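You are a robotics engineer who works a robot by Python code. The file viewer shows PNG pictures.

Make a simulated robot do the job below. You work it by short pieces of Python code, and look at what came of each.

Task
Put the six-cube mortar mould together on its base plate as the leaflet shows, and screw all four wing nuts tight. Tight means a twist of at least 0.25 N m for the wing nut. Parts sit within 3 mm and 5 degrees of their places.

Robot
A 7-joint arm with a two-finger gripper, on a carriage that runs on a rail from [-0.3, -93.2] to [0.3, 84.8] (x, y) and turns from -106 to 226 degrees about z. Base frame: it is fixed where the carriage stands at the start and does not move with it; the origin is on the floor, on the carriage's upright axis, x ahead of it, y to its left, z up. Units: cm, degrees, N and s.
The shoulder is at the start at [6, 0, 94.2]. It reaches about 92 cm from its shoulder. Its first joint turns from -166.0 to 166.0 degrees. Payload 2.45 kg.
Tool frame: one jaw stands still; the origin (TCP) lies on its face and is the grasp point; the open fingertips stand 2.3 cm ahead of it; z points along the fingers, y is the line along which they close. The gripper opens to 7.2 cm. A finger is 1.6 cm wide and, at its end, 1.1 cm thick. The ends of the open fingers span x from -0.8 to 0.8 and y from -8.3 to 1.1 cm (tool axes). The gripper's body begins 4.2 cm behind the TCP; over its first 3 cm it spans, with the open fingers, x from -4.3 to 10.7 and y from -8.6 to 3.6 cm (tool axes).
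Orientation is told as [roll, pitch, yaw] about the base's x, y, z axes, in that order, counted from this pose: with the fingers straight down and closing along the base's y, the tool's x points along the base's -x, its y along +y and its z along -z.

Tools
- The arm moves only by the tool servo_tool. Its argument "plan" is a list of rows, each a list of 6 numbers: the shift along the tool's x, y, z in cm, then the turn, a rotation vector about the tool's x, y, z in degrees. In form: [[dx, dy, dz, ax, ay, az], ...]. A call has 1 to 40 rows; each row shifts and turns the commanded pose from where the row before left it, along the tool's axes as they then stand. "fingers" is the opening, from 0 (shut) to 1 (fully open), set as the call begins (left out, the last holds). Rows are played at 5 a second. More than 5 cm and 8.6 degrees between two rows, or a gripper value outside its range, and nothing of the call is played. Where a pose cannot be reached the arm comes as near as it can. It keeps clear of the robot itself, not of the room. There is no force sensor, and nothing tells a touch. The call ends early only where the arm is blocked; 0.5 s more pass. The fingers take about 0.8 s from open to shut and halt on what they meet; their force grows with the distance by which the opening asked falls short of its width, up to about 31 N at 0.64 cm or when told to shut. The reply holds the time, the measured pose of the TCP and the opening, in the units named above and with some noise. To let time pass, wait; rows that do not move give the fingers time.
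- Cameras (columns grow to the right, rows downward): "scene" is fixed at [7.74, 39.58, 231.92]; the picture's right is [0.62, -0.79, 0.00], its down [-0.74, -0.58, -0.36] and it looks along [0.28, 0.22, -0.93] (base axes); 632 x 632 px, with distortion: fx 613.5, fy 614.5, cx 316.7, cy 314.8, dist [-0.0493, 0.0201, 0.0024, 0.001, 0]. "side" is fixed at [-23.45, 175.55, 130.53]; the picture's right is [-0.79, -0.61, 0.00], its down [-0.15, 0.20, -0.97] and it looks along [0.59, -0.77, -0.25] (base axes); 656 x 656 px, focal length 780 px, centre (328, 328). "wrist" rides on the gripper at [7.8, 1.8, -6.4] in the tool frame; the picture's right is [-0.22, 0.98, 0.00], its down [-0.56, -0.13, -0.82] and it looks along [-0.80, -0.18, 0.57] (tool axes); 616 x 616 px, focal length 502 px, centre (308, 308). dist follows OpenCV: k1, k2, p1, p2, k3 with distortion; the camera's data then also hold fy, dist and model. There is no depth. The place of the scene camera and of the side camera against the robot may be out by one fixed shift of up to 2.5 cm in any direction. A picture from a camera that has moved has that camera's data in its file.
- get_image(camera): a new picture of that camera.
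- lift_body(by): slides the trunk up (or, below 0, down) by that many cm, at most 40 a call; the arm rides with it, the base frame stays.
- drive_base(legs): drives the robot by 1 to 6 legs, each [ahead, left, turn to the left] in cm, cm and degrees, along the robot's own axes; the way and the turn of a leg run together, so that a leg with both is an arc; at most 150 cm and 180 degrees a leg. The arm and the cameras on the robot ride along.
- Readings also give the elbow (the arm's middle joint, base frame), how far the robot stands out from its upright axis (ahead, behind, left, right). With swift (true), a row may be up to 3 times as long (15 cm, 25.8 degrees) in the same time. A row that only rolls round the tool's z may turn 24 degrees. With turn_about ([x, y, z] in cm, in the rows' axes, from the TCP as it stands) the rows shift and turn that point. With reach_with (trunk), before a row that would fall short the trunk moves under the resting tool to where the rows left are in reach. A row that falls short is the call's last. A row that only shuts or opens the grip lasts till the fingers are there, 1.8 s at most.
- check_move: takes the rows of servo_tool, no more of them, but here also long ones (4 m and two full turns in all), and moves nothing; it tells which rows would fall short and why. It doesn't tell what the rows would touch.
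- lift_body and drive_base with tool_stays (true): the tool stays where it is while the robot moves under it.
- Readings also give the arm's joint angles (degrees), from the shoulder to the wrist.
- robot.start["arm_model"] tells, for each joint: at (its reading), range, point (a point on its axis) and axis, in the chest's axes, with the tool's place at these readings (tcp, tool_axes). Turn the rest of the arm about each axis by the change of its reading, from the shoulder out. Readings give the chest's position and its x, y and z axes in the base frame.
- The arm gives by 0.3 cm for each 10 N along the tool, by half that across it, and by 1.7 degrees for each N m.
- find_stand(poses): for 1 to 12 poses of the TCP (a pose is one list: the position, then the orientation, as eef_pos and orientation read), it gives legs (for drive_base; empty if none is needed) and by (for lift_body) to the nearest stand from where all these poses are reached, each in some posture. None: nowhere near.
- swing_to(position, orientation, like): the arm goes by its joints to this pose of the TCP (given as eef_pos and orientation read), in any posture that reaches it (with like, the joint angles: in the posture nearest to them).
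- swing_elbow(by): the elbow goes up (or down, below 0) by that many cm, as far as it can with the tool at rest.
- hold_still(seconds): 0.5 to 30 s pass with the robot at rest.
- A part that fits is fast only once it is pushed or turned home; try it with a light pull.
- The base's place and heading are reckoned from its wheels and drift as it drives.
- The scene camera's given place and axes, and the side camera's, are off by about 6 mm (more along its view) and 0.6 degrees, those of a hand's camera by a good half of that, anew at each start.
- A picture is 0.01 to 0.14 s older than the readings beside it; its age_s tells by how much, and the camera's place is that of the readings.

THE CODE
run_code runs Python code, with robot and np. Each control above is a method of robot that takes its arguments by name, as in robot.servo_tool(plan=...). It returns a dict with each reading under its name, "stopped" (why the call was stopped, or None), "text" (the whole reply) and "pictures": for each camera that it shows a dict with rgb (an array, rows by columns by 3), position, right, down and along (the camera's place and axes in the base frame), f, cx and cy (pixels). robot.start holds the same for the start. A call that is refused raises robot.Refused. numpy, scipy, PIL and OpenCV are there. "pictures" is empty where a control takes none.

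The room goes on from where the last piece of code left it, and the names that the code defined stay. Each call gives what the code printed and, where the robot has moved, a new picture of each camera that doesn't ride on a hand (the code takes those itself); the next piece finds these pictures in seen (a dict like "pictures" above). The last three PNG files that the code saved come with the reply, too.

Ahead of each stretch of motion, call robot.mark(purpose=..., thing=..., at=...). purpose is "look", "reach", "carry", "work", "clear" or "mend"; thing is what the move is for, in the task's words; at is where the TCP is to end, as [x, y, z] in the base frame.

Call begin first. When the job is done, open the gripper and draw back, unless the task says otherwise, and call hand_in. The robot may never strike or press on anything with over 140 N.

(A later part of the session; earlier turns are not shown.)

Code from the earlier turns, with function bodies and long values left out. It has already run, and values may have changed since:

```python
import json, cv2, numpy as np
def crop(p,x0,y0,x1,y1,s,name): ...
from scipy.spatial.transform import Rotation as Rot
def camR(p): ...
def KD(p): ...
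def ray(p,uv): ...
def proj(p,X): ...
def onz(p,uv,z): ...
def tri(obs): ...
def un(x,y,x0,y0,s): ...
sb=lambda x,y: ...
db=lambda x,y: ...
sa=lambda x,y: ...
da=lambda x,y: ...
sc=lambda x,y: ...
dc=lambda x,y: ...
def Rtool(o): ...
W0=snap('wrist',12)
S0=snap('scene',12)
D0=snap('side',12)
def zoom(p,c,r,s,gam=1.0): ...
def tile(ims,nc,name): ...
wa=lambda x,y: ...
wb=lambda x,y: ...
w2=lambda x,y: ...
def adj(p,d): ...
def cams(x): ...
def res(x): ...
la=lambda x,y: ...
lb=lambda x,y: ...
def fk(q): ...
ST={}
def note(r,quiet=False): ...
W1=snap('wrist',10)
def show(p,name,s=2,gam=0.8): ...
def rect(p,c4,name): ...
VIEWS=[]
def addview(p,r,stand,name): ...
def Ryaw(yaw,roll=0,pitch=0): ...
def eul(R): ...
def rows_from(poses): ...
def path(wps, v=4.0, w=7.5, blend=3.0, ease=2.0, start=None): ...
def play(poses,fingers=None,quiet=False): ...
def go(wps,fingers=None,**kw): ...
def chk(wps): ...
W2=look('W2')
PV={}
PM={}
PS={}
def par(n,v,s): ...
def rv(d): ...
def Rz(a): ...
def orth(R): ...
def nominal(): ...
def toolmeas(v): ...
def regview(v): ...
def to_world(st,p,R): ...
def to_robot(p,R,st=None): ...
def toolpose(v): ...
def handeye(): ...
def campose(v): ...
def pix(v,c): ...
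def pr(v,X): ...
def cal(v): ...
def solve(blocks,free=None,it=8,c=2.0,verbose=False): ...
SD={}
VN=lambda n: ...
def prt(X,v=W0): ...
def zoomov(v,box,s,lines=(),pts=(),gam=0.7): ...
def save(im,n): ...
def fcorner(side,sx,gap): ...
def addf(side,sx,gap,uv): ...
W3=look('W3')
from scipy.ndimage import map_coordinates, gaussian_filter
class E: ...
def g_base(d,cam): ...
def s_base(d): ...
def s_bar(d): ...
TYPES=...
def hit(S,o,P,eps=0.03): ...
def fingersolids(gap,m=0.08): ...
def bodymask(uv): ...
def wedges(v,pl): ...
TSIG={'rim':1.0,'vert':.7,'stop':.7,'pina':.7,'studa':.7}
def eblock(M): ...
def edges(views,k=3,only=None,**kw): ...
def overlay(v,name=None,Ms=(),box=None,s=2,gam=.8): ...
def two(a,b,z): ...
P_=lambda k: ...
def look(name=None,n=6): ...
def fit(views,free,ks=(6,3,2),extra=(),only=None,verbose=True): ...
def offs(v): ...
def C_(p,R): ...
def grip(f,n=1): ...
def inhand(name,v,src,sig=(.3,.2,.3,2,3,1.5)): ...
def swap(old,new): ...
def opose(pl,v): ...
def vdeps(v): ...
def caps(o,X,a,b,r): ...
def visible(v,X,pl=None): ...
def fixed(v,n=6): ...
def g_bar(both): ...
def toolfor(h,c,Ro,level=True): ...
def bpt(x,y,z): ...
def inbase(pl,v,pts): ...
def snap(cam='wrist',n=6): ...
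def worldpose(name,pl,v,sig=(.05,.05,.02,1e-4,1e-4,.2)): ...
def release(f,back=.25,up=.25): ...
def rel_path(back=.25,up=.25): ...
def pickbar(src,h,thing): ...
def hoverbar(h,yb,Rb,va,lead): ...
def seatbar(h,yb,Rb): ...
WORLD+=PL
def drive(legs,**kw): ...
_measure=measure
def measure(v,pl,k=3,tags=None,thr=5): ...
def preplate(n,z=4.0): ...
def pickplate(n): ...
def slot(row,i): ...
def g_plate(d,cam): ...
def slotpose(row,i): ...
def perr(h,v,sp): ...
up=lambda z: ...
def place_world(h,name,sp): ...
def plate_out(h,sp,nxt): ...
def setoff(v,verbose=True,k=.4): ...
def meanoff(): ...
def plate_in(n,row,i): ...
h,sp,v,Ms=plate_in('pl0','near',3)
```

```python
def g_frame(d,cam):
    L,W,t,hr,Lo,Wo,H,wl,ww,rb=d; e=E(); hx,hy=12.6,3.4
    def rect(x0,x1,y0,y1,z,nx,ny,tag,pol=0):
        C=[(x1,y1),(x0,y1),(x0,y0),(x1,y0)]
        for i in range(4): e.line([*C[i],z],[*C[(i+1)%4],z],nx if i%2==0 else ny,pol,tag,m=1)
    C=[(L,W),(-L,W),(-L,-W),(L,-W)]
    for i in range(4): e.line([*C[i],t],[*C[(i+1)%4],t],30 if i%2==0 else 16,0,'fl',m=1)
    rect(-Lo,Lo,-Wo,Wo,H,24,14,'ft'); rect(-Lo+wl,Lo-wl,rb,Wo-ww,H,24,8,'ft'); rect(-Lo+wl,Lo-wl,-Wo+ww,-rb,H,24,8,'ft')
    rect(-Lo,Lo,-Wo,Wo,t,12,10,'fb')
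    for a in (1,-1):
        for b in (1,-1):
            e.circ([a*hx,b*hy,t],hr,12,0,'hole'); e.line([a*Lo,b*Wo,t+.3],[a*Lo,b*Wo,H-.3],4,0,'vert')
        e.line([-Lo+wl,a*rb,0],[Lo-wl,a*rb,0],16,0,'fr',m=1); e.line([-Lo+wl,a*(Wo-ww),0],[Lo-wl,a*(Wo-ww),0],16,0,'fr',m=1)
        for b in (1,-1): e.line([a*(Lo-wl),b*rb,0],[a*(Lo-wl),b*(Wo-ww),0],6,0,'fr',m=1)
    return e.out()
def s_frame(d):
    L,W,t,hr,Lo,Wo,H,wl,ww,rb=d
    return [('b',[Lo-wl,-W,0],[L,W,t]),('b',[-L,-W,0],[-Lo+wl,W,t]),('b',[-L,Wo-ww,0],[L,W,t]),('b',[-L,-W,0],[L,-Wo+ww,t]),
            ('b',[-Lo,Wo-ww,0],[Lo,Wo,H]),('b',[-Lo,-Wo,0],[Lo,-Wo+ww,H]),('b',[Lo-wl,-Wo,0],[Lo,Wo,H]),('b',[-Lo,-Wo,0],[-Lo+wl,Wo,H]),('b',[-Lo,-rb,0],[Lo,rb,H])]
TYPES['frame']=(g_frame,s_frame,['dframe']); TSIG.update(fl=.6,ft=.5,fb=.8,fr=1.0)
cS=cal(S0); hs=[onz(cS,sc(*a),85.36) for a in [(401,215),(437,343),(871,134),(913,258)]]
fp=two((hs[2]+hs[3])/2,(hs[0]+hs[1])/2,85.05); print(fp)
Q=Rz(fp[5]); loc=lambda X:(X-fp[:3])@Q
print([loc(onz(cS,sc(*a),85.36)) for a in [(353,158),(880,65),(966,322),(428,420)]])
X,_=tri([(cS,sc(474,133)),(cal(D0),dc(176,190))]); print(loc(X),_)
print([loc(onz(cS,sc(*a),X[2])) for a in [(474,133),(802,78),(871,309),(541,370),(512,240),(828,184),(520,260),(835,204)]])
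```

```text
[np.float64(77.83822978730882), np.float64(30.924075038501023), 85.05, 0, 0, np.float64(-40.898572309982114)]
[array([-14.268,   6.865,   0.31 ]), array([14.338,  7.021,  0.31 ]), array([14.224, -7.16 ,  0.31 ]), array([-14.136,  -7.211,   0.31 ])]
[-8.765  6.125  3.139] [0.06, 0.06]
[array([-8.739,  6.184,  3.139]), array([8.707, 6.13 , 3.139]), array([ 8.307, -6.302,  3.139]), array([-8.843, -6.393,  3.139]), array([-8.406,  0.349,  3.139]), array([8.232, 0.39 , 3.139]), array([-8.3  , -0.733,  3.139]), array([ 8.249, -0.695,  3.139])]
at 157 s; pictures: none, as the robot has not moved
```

```python
par('dframe',[14.2,7.1,.3,.47,8.7,6.3,3.2,.4,.4,.55],[.2,.2,.05,.05,.2,.2,.2,.1,.1,.1]); par('fr0',fp,[.3,.3,.02,1e-4,1e-4,1])
PV['fr0'][:2]+= (Q@[0,-.1,0])[:2]
fv=[S0,D0,W0,W1,W2,W3,VIEWS[16],VIEWS[17],VIEWS[25],VIEWS[26],VIEWS[27]]
for x in fv:
    if ('frame','fr0') not in x['world']: x['world']=x['world']+[('frame','fr0')]
WORLD.append(('frame','fr0'))
for k in (5,3,2,2):
    Ms=edges(fv,k,only=['frame']); solve([eblock(M) for M in Ms],free=['dframe','fr0'],it=4,verbose=True)
for n in ('dframe','fr0'): print(n,PV[n],SD[n])
overlay(VIEWS[16],'a.png',Ms,box=(0,170,320,420),s=4); overlay(S0,'b.png',Ms,box=(440,290,590,385),s=7); overlay(VIEWS[25],'c.png',Ms,box=(0,255,170,460),s=5)
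q=PV['fr0']
for yaw in (q[5],q[5]+180):
    for z in (88,96):
        print(yaw,z,robot.find_stand(poses=[[q[0],q[1],z,0,0,float(yaw)]])['text'])
```

```text
it 3 rms 1.6964016197642273 n 1750
it 3 rms 1.4432133969145782 n 1772
it 3 rms 1.1795705794138271 n 1769
it 3 rms 1.1018071878279725 n 1736
dframe [14.275  7.101  0.397  0.46   8.613  6.287  3.137  0.082  0.37   0.577] [0.012 0.007 0.016 0.006 0.019 0.008 0.017 0.026 0.01  0.007]
fr0 [ 77.703  30.957  85.077   0.      0.    -40.915] [0.007 0.006 0.015 0.    0.    0.029]
-40.91507248013156 88 legs: None
by: None
-40.91507248013156 96 legs: None
by: None
139.08492751986844 88 legs: None
by: None
139.08492751986844 96 legs: None
by: None
at 157 s; pictures: scene, side, a.png, b.png, c.png
```

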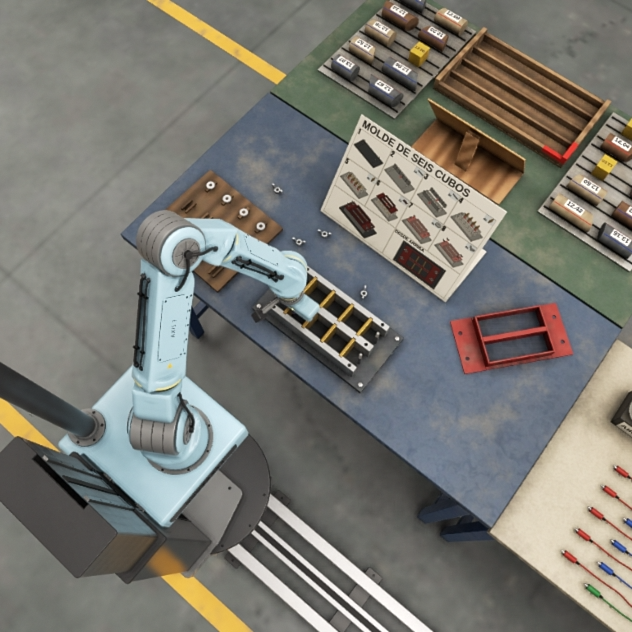

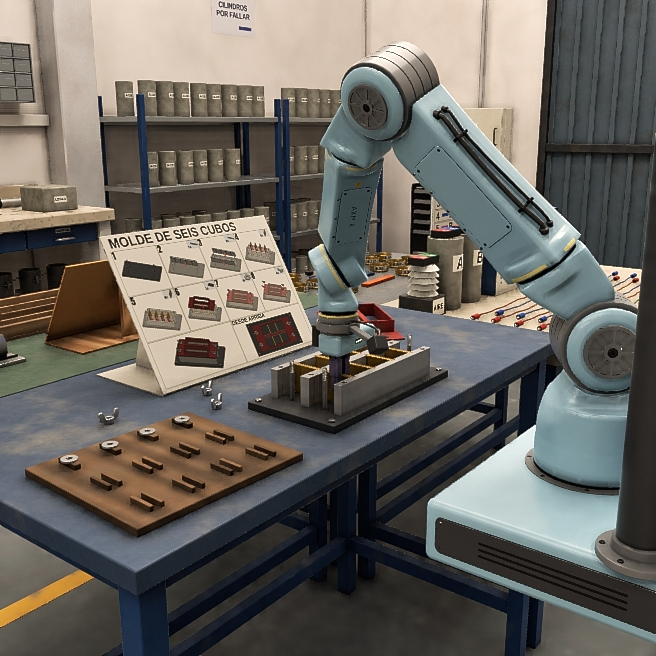

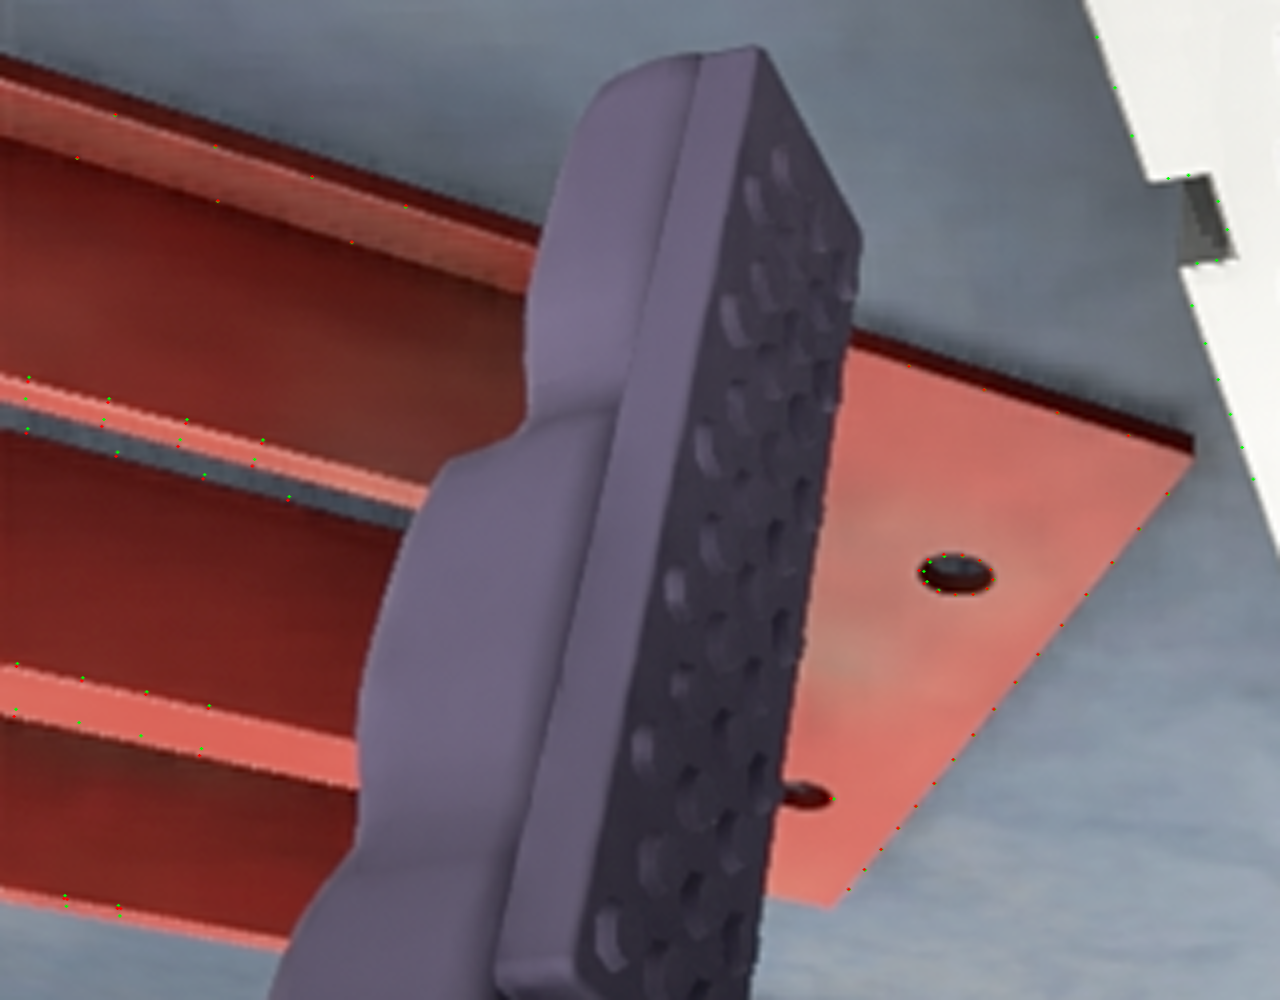

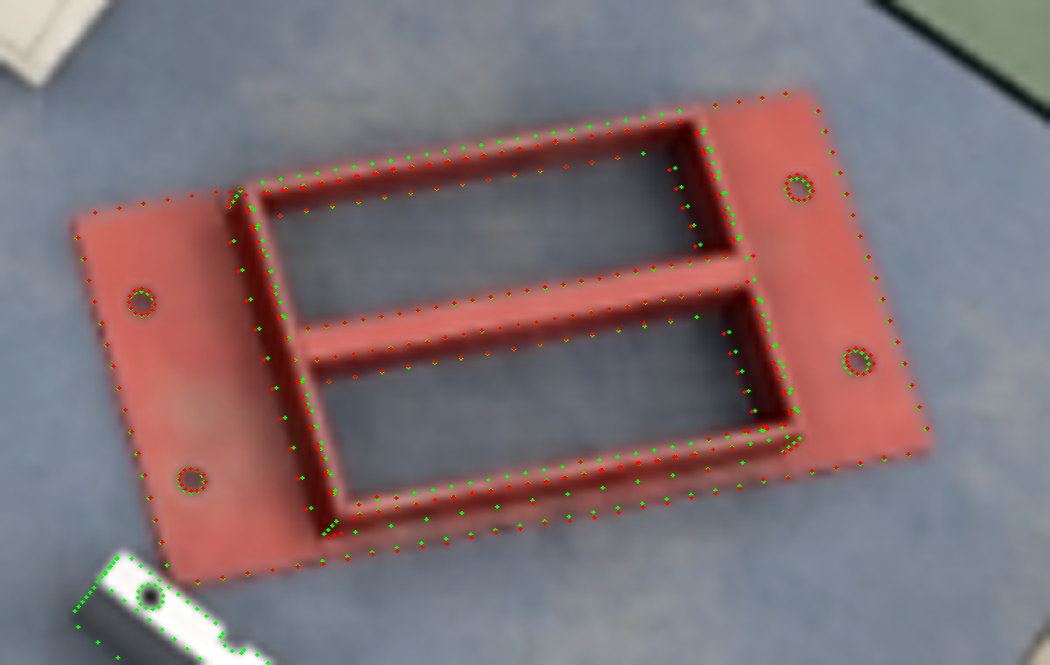

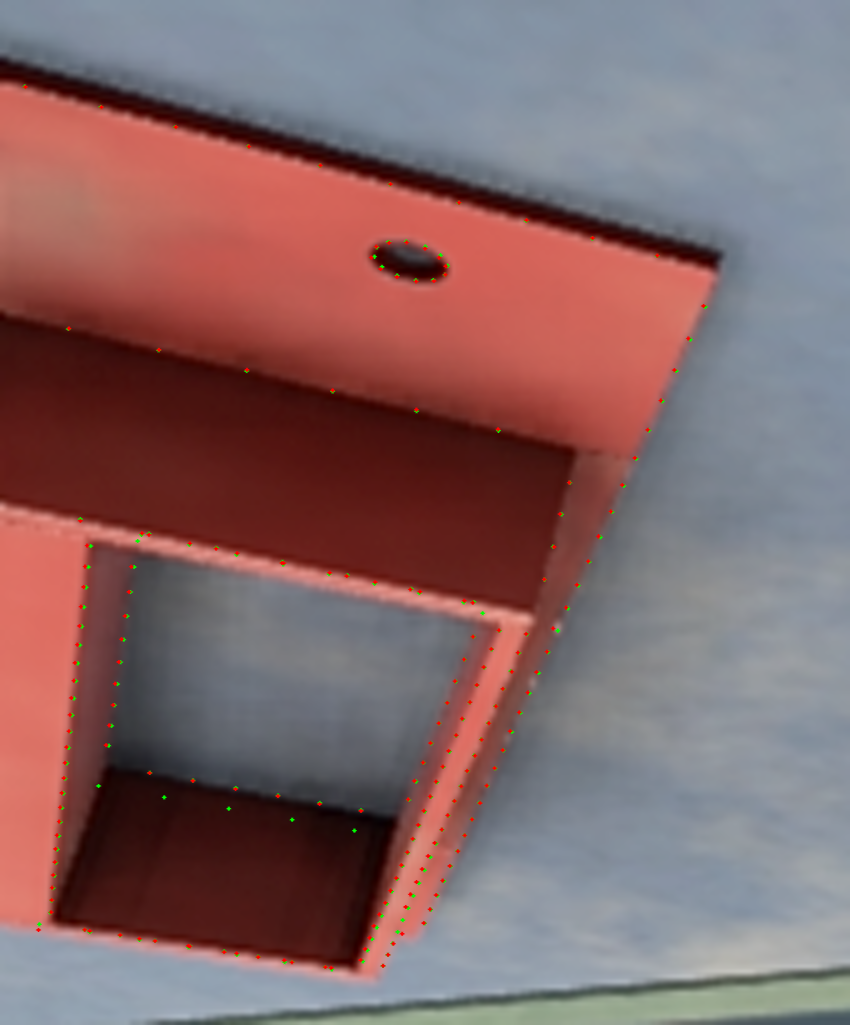

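```python
def g_frame(d,cam):
    L,W,t,hr,Lo,Wo,H,wl,ww,rb=d; e=E(); hx,hy=12.6,3.4
    def rect(x0,x1,y0,y1,z,nx,ny,tag,pol=0):
        C=[(x1,y1),(x0,y1),(x0,y0),(x1,y0)]
        for i in range(4): e.line([*C[i],z],[*C[(i+1)%4],z],nx if i%2==0 else ny,pol,tag,m=1)
    rect(-L,L,-W,W,t,30,16,'fl',1)
    rect(-Lo,Lo,-Wo,Wo,H,36,20,'ft',1); rect(-Lo+wl,Lo-wl,rb,Wo-ww,H,36,12,'ft',-1); rect(-Lo+wl,Lo-wl,-Wo+ww,-rb,H,36,12,'ft',-1)
    rect(-Lo,Lo,-Wo,Wo,t,12,10,'fb',-1)
    for a in (1,-1):
        for b in (1,-1):
            e.circ([a*hx,b*hy,t],hr,12,-1,'hole'); e.line([a*Lo,b*Wo,t+.3],[a*Lo,b*Wo,H-.3],4,0,'vert')
        e.line([-Lo+wl,a*rb,0],[Lo-wl,a*rb,0],24,0,'fr',m=1); e.line([-Lo+wl,a*(Wo-ww),0],[Lo-wl,a*(Wo-ww),0],24,0,'fr',m=1)
        for b in (1,-1): e.line([a*(Lo-wl),b*rb,0],[a*(Lo-wl),b*(Wo-ww),0],8,0,'fr',m=1)
    return e.out()
TYPES['frame']=(g_frame,s_frame,['dframe'])
def measure(v,pl,k=3,tags=None,thr=5):
    if tags is None:
        tags=[t for t in set(wedges(v,pl)[3]) if t!='x' and not (t=='pbot' and len(pl)<3)]
    if 'sm' not in v: v['sm']=gaussian_filter(v['f32'],(.5,.5,0))
    if pl[0]=='frame':
        sm=v['sm']; r=1.5*sm[...,0]-.5*sm[...,2]; v['sm']=np.dstack([r,r,r])
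        try: return _measure(v,pl,k,tags,thr)
        finally: v['sm']=sm
    return _measure(v,pl,k,tags,thr)
par('dframe',[14.27,7.1,.32,.48,8.7,6.3,3.2,.4,.4,.58],[.1,.1,.05,.05,.1,.1,.1,.05,.05,.1]); PM['fr0'][2]=PV['fr0'][2]=85.06
for k in (3,2,2):
    Ms=edges(fv,k,only=['frame']); solve([eblock(M) for M in Ms],free=['dframe','fr0'],it=4,verbose=True)
for n in ('dframe','fr0'): print(n,PV[n],SD[n])
q=PV['fr0']
def Rlean(yaw,a): return Ryaw(yaw)@rv([0,-a,0])
print(Rlean(-41,10)[:,2])
for a in (5,8,11,14,18):
    o=[float(x) for x in eul(Rlean(q[5],a))]
    print(a,robot.find_stand(poses=[[q[0],q[1],88.3]+o,[q[0]-1,q[1]+1,95]+o])['text'].replace('\n',' '))
```

```text
it 3 rms 0.8859478790302551 n 2172
it 2 rms 0.7586394104039526 n 2148
it 2 rms 0.7576969606948849 n 2146
dframe [14.313  7.103  0.378  0.462  8.783  6.325  3.182  0.542  0.43   0.605] [0.012 0.007 0.016 0.006 0.016 0.006 0.016 0.02  0.008 0.006]
fr0 [ 77.723  30.931  85.106   0.      0.    -40.882] [0.007 0.005 0.016 0.    0.    0.027]
[ 0.131 -0.114 -0.985]
5 legs: None by: None
8 legs: None by: None
11 legs: [[0.32, -37.03, 0.0]] by: 0.0
14 legs: [[0.32, -37.03, 0.0]] by: 0.0
18 legs: [[0.32, -37.03, 0.0]] by: 0.0
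at 157 s; pictures: scene, side
```

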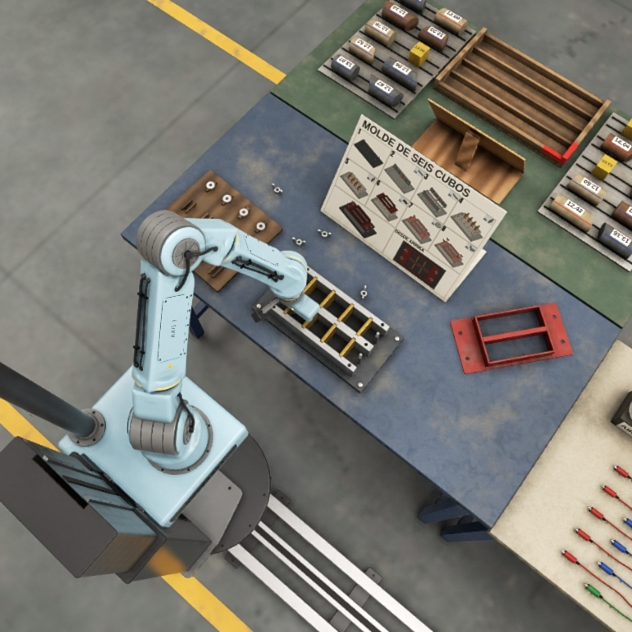

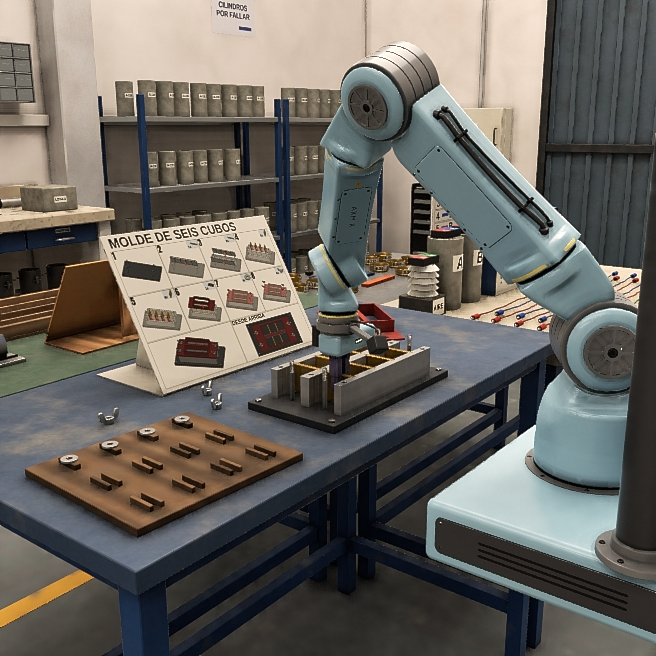

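```python
plate_out(h,sp,None)
p1=ST['p'].copy()
go([(p1+[0,0,5],ST['R']),(p1+[3,-1,12],Rlean(-12,0))],blend=2)
robot.mark(purpose='reach',thing='red top frame',at=[77.9,31.5,88.0])
drive([[0.3,-43,0]])
vs0=look(); fixed(vs0); st='st%d'%ST['stand']
Ms=fit([vs0],[st],ks=(12,6,3,2)); overlay(vs0,'a.png',Ms); setoff(vs0)
```

```text
t 159.9 pos [50.81, 78.08, 102.94] ori [-0.1, -0.1, -11.8] gap 1.72 err [ 0.02  0.04 -0.09] [-0.12 -0.08  0.2 ] q [-39.6, 31.1, -54.6, 111.9, 14.7, 62.3, -36.5] chest z 104.27
t 162.8 pos [50.7, 33.92, 103.02] ori [-0.1, -0.1, -12.1] gap 1.72 q [-39.7, 31.0, -54.6, 112.0, 14.7, 62.3, -36.5] stopped None
[0.07, 35.17, -1.2] [0.05, 35.16, 104.26] [[0.9999, -0.0162, 0.0001], [0.0162, 0.9999, 0.0001], [-0.0001, -0.0001, 1.0]]
it 3 rms 0.7490455638660889 n 218
st3 [ 0.053 -0.16   0.113] [0.059 0.13  0.104]
vW66 [ 0.001 -0.001  0.04   0.019 -0.042  0.005] [0.05  0.05  0.034 0.069 0.054 0.079]
{'fr0': (218, 241, 0.3)}
actual - commanded [-0.114 -0.08   0.056] [-0.012 -0.009  0.031]
at 163 s; pictures: scene, side, a.png
```

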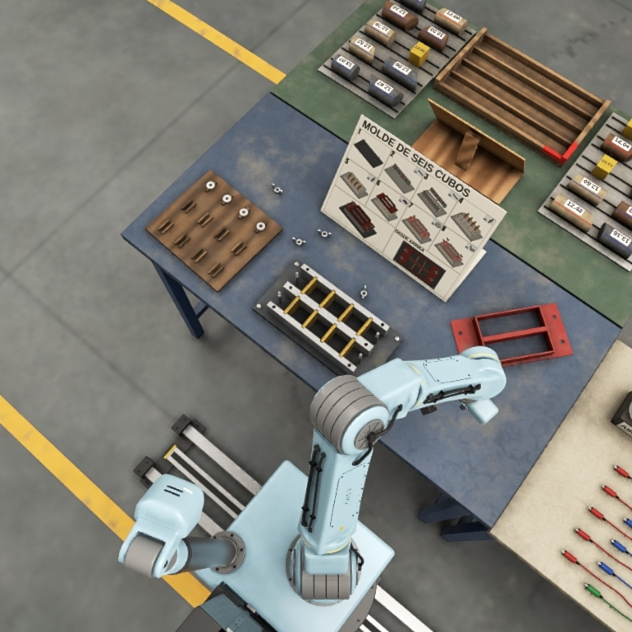

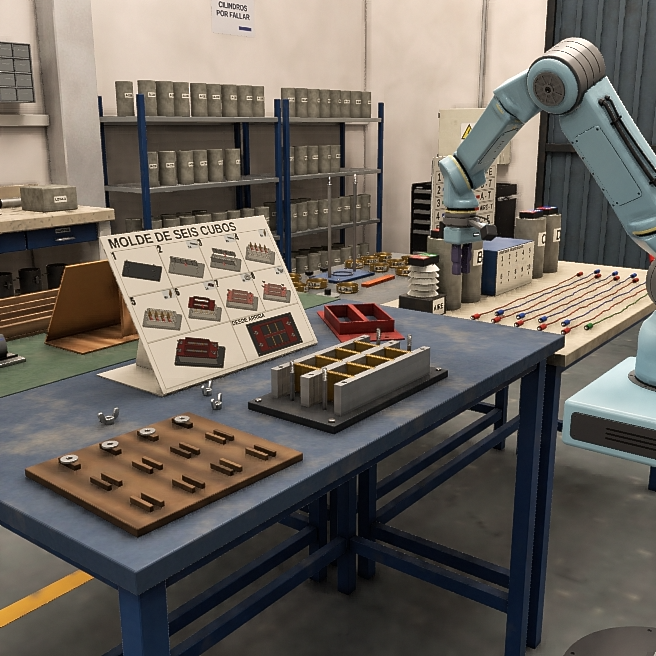

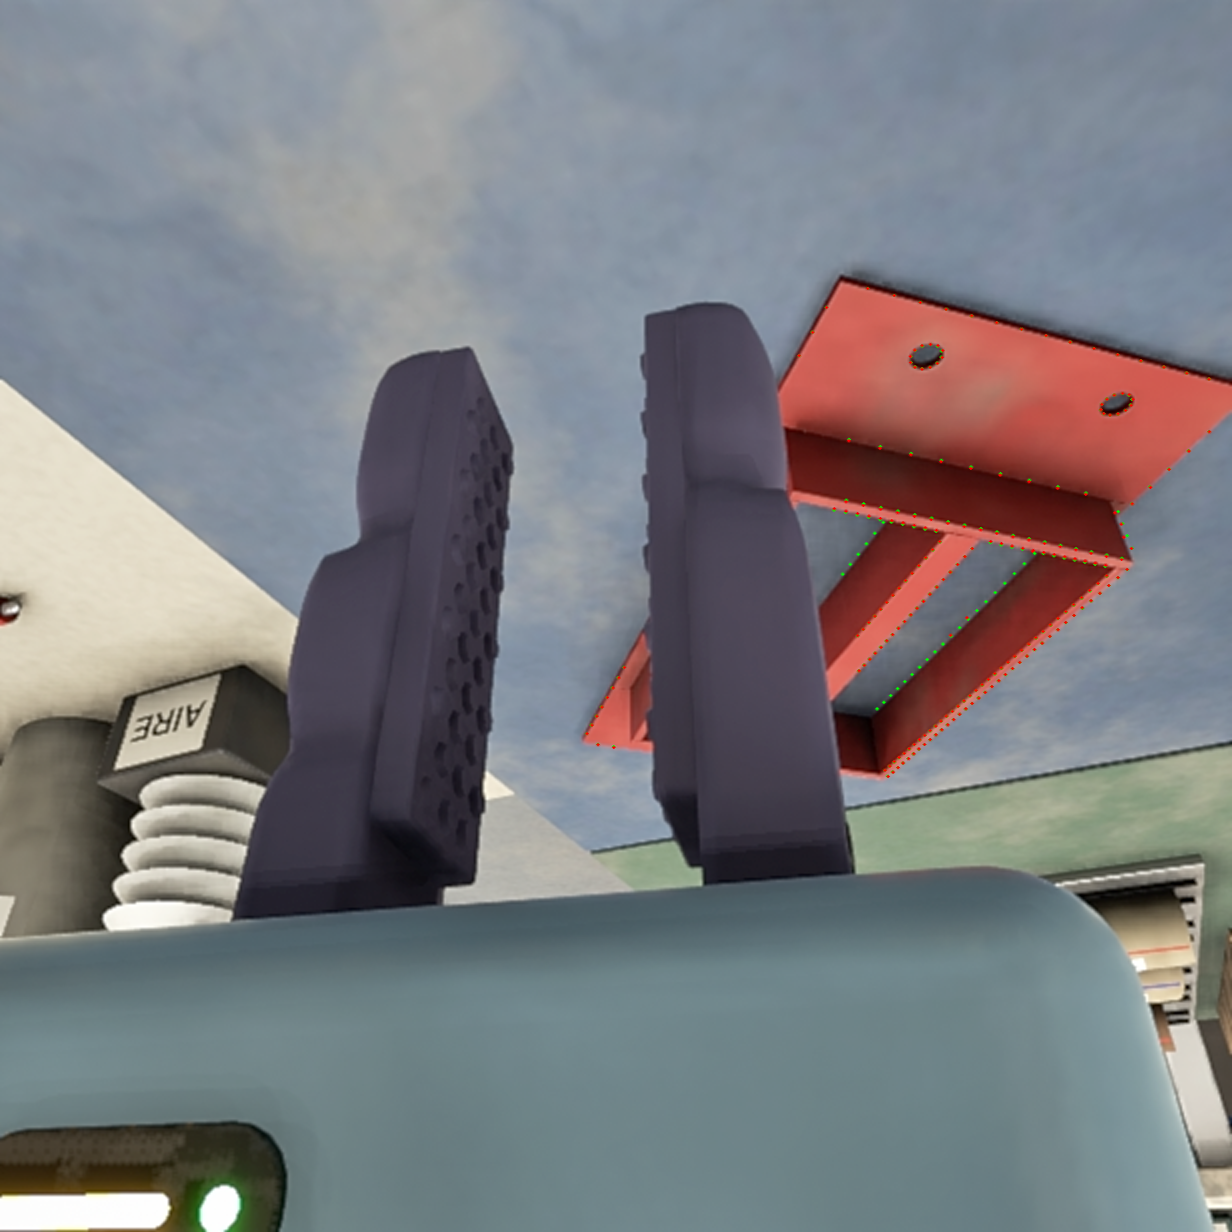

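```python
ST['mp']=offs(vs0)[0]; ST['mr']=np.zeros(3); meanoff()
def fgrasp(dy,dz):
    q=PV['fr0']; Q=Rz(q[5]); return q[:3]+Q@[-.2,dy,PV['dframe'][6]+dz],Rlean(q[5],12)
wp=[C_(*fgrasp(1.1,7)),C_(*fgrasp(1.1,3.5))]; wp[0]=(wp[0][0]+[-4,1,0],wp[0][1])
chk(wp+[C_(*fgrasp(.62,-.3)),C_(*fgrasp(.62,6))])
go(wp,fingers=0.36,blend=2,ease=2.5)
vs1=look(); Ms=fit([vs0,vs1],[st,'fr0','dframe'],ks=(6,3,2)); overlay(vs1,'a.png',Ms); setoff(vs1)
```

```text
every row is in reach
t 165.5 pos [78.33, 31.88, 91.65] ori [0.0, -11.6, -41.0] gap 2.52 err [-0.02 -0.1  -0.08] [ 0.26  0.3  -0.  ] q [-18.0, 72.4, -54.2, 49.3, 26.3, 77.9, -1.7] chest z 104.29
it 3 rms 0.6322227884040778 n 402
st3 [ 0.072 -0.004  0.012] [0.261 0.487 0.35 ]
fr0 [ 77.812  30.925  85.075   0.      0.    -40.937] [0.258 0.285 0.019 0.    0.    0.355]
dframe [14.312  7.128  0.276  0.477  8.686  6.315  3.067  0.423  0.38   0.59 ] [0.02  0.025 0.023 0.009 0.021 0.017 0.016 0.016 0.006 0.004]
vW66 [ 0.017 -0.027 -0.004 -0.023  0.019 -0.023] [0.042 0.043 0.04  0.066 0.057 0.063]
vW67 [-0.017  0.027 -0.092 -0.011  0.043 -0.008] [0.042 0.043 0.03  0.052 0.056 0.066]
{'fr0': (162, 165, 0.33)}
actual - commanded [-0.091 -0.075 -0.183] [ 0.19   0.357 -0.021]
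at 165 s; pictures: scene, side, a.png
```

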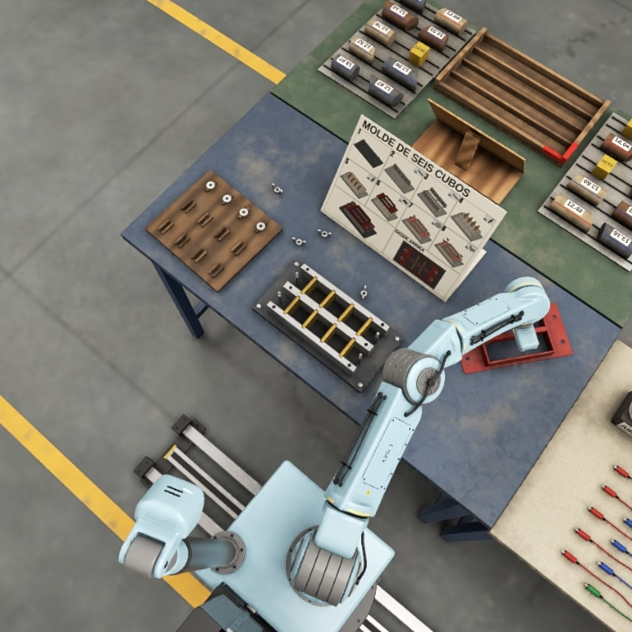

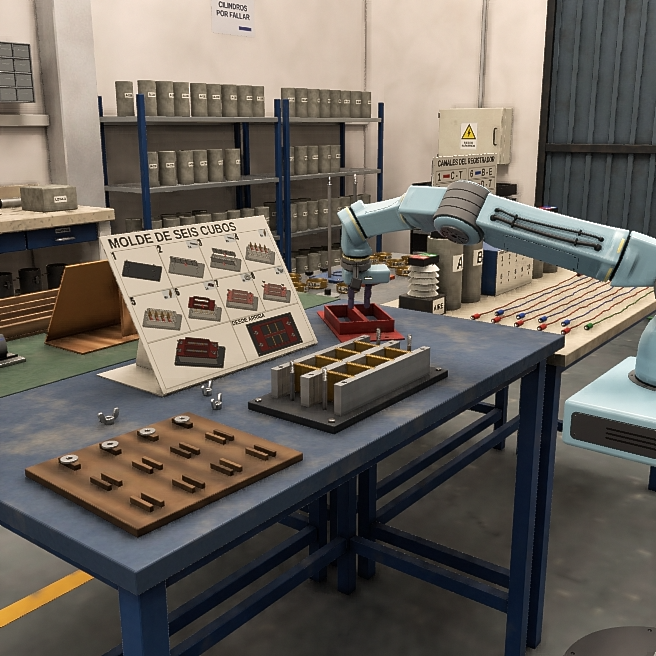

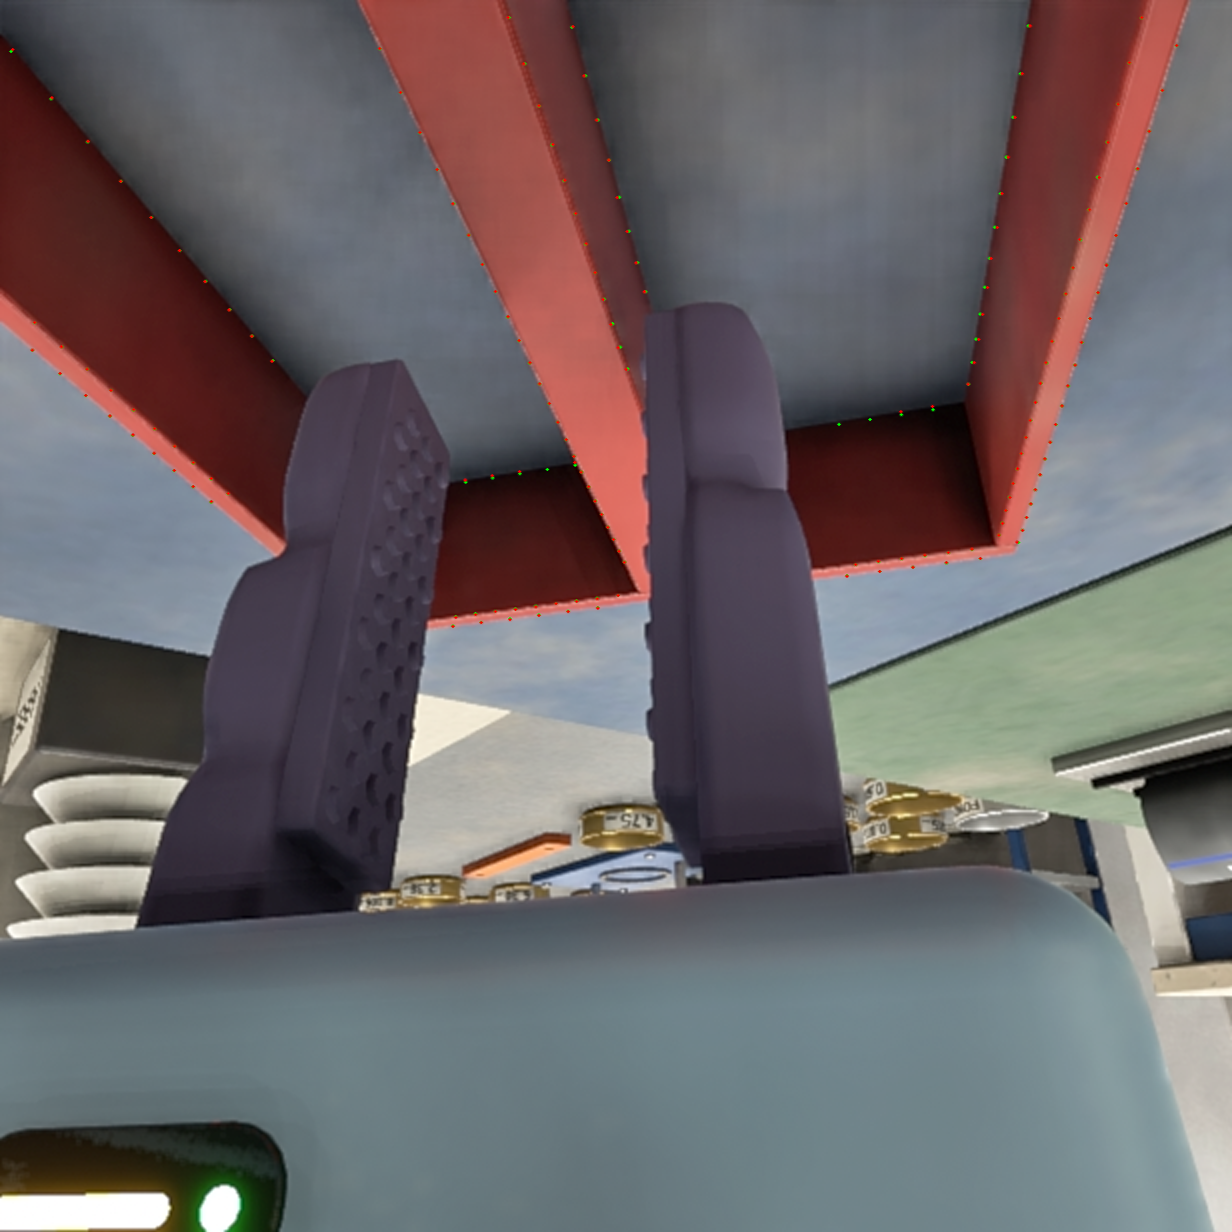

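```python
par('dframe',[14.3,7.1,.3,.48,8.7,6.3,3.1,.4,.4,.595],[.02,.02,.02,.01,.01,.01,.02,.01,.01,.005])
for k in (3,2):
    Ms=edges(fv+[vs0,vs1],k,only=['frame']); solve([eblock(M) for M in Ms],free=['dframe','fr0',st,'v'+vs0['name'],'v'+vs1['name']],it=4,verbose=True)
for n in ('dframe','fr0',st): print(n,PV[n],SD[n])
setoff(vs1)
go([C_(*fgrasp(.95,.5)),C_(*fgrasp(.63,-.25))],v=2,blend=.6)
vg=look(); Ms=fit([vg],[],ks=(5,3,2)); setoff(vg)
inhand('frH',vg,('frame','fr0'),sig=(.1,.1,.1,.7,1.5,.7)); print(PV['frH']); h='frH'
grip(0); swap('fr0',('frame','frH',True))
robot.mark(purpose='carry',thing='red top frame',at=list(map(float,bpt(0,0,7.85)+[.6,.2,0])))
p0=ST['p'].copy(); Rg=ST['R'].copy()
go([(p0+[-.5,0,4],Rg),C_([66,37,99],Rlean(-56,12))],v=3,blend=2.5,ease=2.5)
va=look(); fixed(va); Ms=fit(va['fix']+[va],[h],ks=(8,4,2)); setoff(va); overlay(va,'a.png',Ms)
```

```text
it 3 rms 0.9255555008050481 n 2593
it 3 rms 0.8176676715336383 n 2566
dframe [14.308  7.102  0.312  0.469  8.702  6.305  3.108  0.424  0.394  0.594] [0.009 0.007 0.01  0.004 0.007 0.004 0.009 0.008 0.004 0.003]
fr0 [ 77.724  30.935  85.169   0.      0.    -40.893] [0.006 0.005 0.009 0.    0.    0.026]
st3 [ 0.025 -0.067  0.048] [0.041 0.099 0.071]
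actual - commanded [-0.102 -0.095 -0.072] [ 0.209  0.31  -0.015]
t 166.7 pos [78.11, 31.61, 87.84] ori [-0.1, -12.2, -41.0] gap 2.52 err [ 0.04 -0.02 -0.18] [-0.12  0.04 -0.09] q [-18.2, 74.5, -52.7, 51.7, 29.0, 72.4, -0.9] chest z 104.3
it 4 rms 1.0798328989513841 n 132
vW68 [-0.033 -0.042  0.022  0.078  0.005  0.059] [0.022 0.018 0.005 0.045 0.045 0.041]
{'fr0': (132, 139, 0.5)}
actual - commanded [-0.065 -0.089 -0.106] [-0.015  0.086 -0.038]
[ 0.415 -0.654  2.722  0.051 12.094  0.021]
t 167.4 pos [78.1, 31.6, 87.84] ori [-0.1, -12.2, -41.0] gap 1.15 err [ 0.03 -0.03 -0.18] [-0.12  0.04 -0.09] q [-18.3, 74.5, -52.7, 51.8, 29.0, 72.4, -0.9] chest z 104.29
t 169.6 pos [65.98, 37.04, 99.05] ori [0.2, -12.2, -56.0] gap 1.15 err [-0.09 -0.06  0.04] [-0.06 -0.24  0.08] q [-39.7, 57.0, -64.1, 84.8, 27.6, 71.1, 6.6] chest z 104.23
it 4 rms 0.9406111194608341 n 1921
frH [ 0.361 -0.585  2.76  -0.011 12.09   0.183] [0.032 0.003 0.008 0.05  0.064 0.052]
vW69 [-0.028 -0.104  0.021 -0.001 -0.023  0.044] [0.022 0.028 0.02  0.071 0.074 0.064]
{'frH': (125, 131, 0.58)}
actual - commanded [-0.122 -0.184  0.107] [-0.07  -0.191  0.086]
at 170 s; pictures: scene, side, a.png
```

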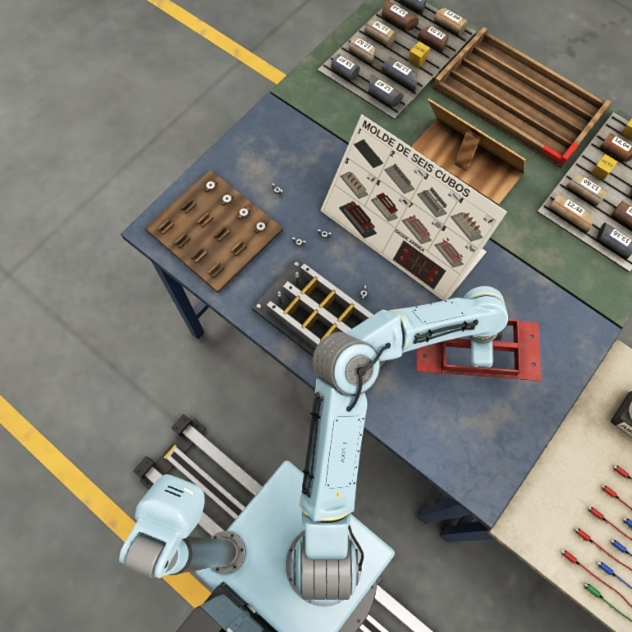

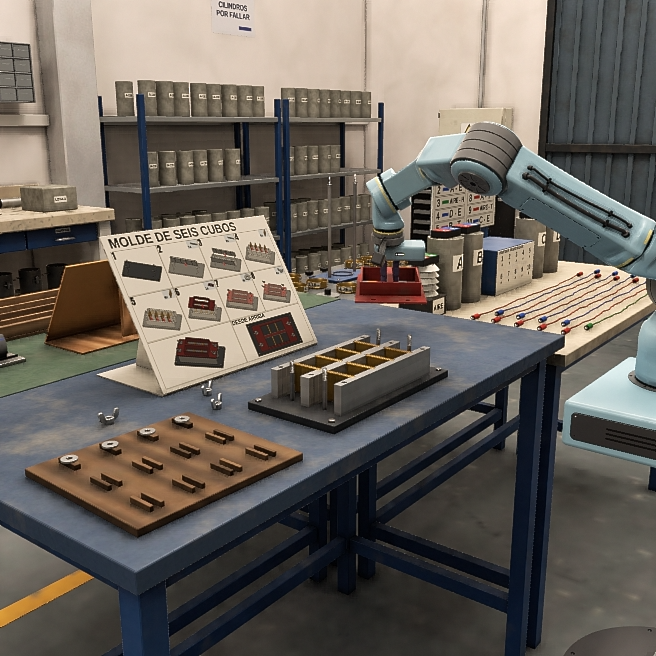

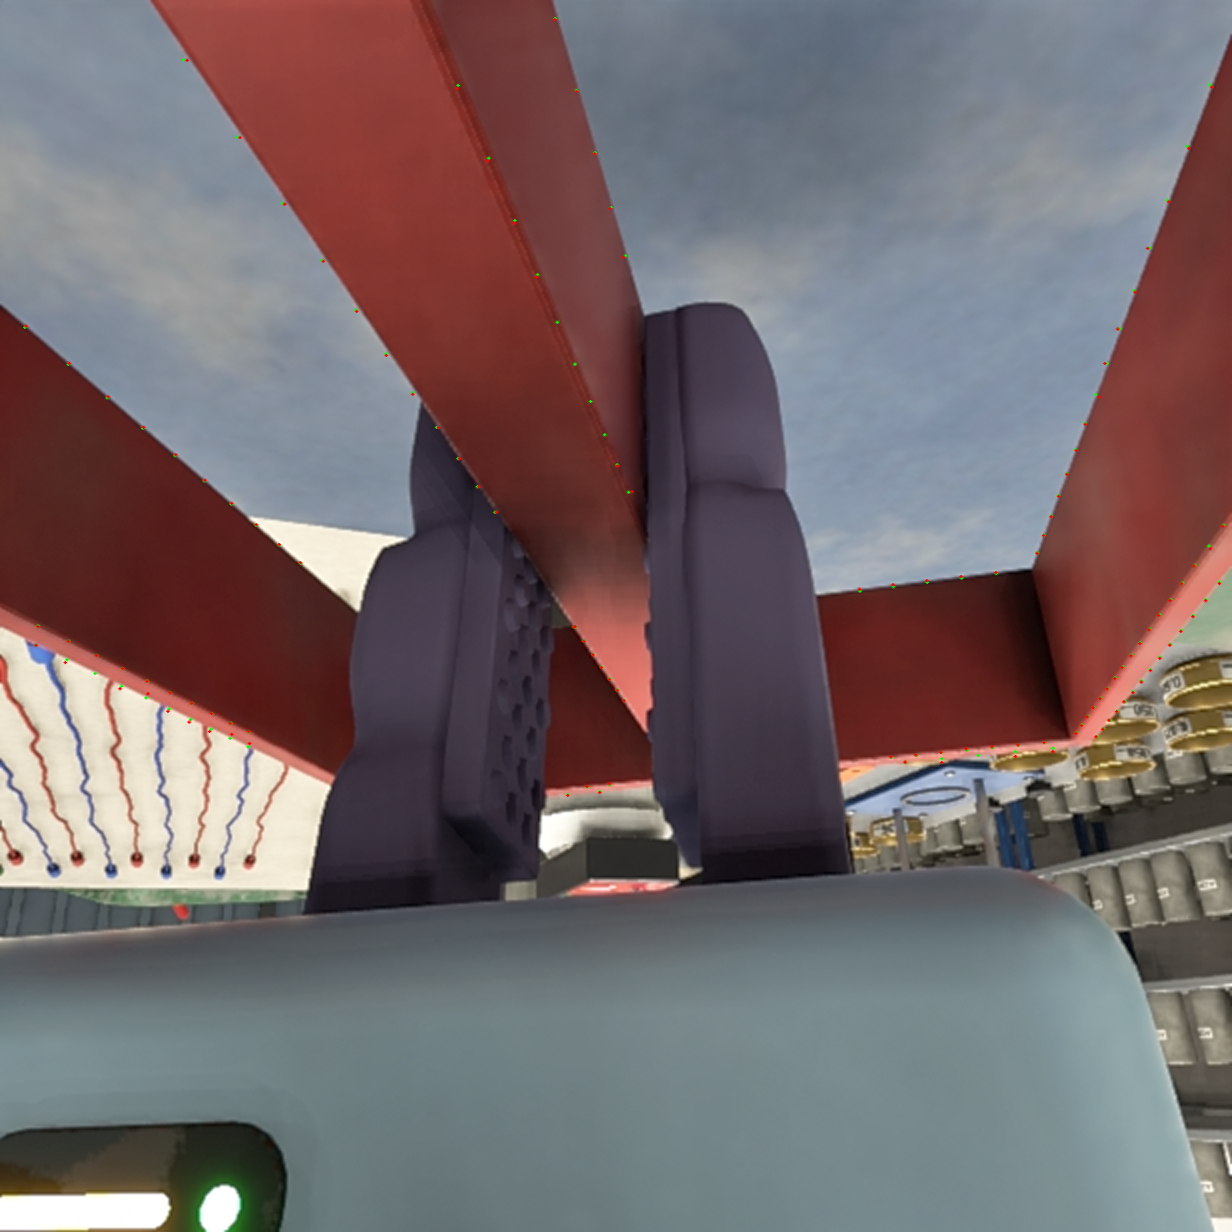

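```python
Rf=Rz(PV['base'][5]-180); meanoff()
T=lambda z,d=(0,0,0):C_(*toolfor(h,bpt(0,0,z)+d,Rf))
wp=[C_([55,50,99.2],Rlean(-78,12)),T(9.6,(0,-1,0)),T(8.2),T(7.6)]
chk(wp+[T(4.7)])
play(path(wp,v=3.5,blend=1.5,ease=2.5)+[T(7.45),T(7.4)])
v=look(); fixed(v); Ms=fit([vs0,vs1,vg,va]+va['fix']+v['fix']+[v],[h,st],ks=(6,3,2)); setoff(v)
HP=np.array([[12.6,3.4,0],[12.6,-3.4,0],[-12.6,3.4,0],[-12.6,-3.4,0]])
ferr=lambda v:inbase(('frame',h,True),v,HP)+HP
print(ferr(v))
overlay(v,'a.png',Ms); overlay(v['fix'][0],'b.png',Ms,box=(250,250,410,400),s=6);overlay(v['fix'][1],'c.png',Ms,box=(260,290,440,430),s=6)
```

```text
every row is in reach
t 173.1 pos [51.82, 69.84, 96.61] ori [0.0, -12.3, -90.1] gap 1.15 err [-0.03 -0.12  0.03] [-0.21  0.01  0.3 ] q [-76.0, 69.1, -76.5, 80.9, 25.0, 97.0, 61.2] chest z 104.29
it 4 rms 0.9373439342003079 n 3801
frH [ 0.388 -0.581  2.747  0.023 12.11   0.132] [0.015 0.002 0.005 0.032 0.038 0.036]
st3 [ 0.017 -0.061  0.009] [0.025 0.051 0.038]
vW66 [ 0.033  0.019  0.048 -0.004 -0.031  0.034] [0.032 0.032 0.033 0.06  0.051 0.052]
vW67 [-0.014  0.051  0.02   0.018  0.001  0.027] [0.029 0.028 0.005 0.052 0.054 0.049]
vW68 [-0.015 -0.001  0.023  0.085  0.013  0.086] [0.03  0.029 0.005 0.046 0.046 0.05 ]
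vW69 [-0.009 -0.091  0.016 -0.013 -0.027  0.076] [0.028 0.029 0.019 0.069 0.073 0.064]
vW70 [ 0.005  0.023 -0.04   0.067 -0.025 -0.212] [0.03  0.027 0.006 0.039 0.037 0.043]
{'base': (8, 10, 0.5), 'midP': (9, 9, 1.45), 'farP': (48, 52, 1.03), 'nearP': (34, 34, 0.36), 'pl1P': (8, 8, 0.59), 'pl2P': (12, 12, 0.4), 'pl3P': (20, 20, 0.6), 'pl7P': (24, 24, 0.51), 'frH': (128, 131, 0.69)}
actual - commanded [-0.098 -0.141 -0.006] [-0.126  0.089  0.048]
[[-0.069 -0.024  7.367]
 [-0.065 -0.024  7.373]
 [-0.069 -0.041  7.32 ]
 [-0.065 -0.041  7.327]]
at 173 s; pictures: scene, side, a.png, b.png, c.png
```

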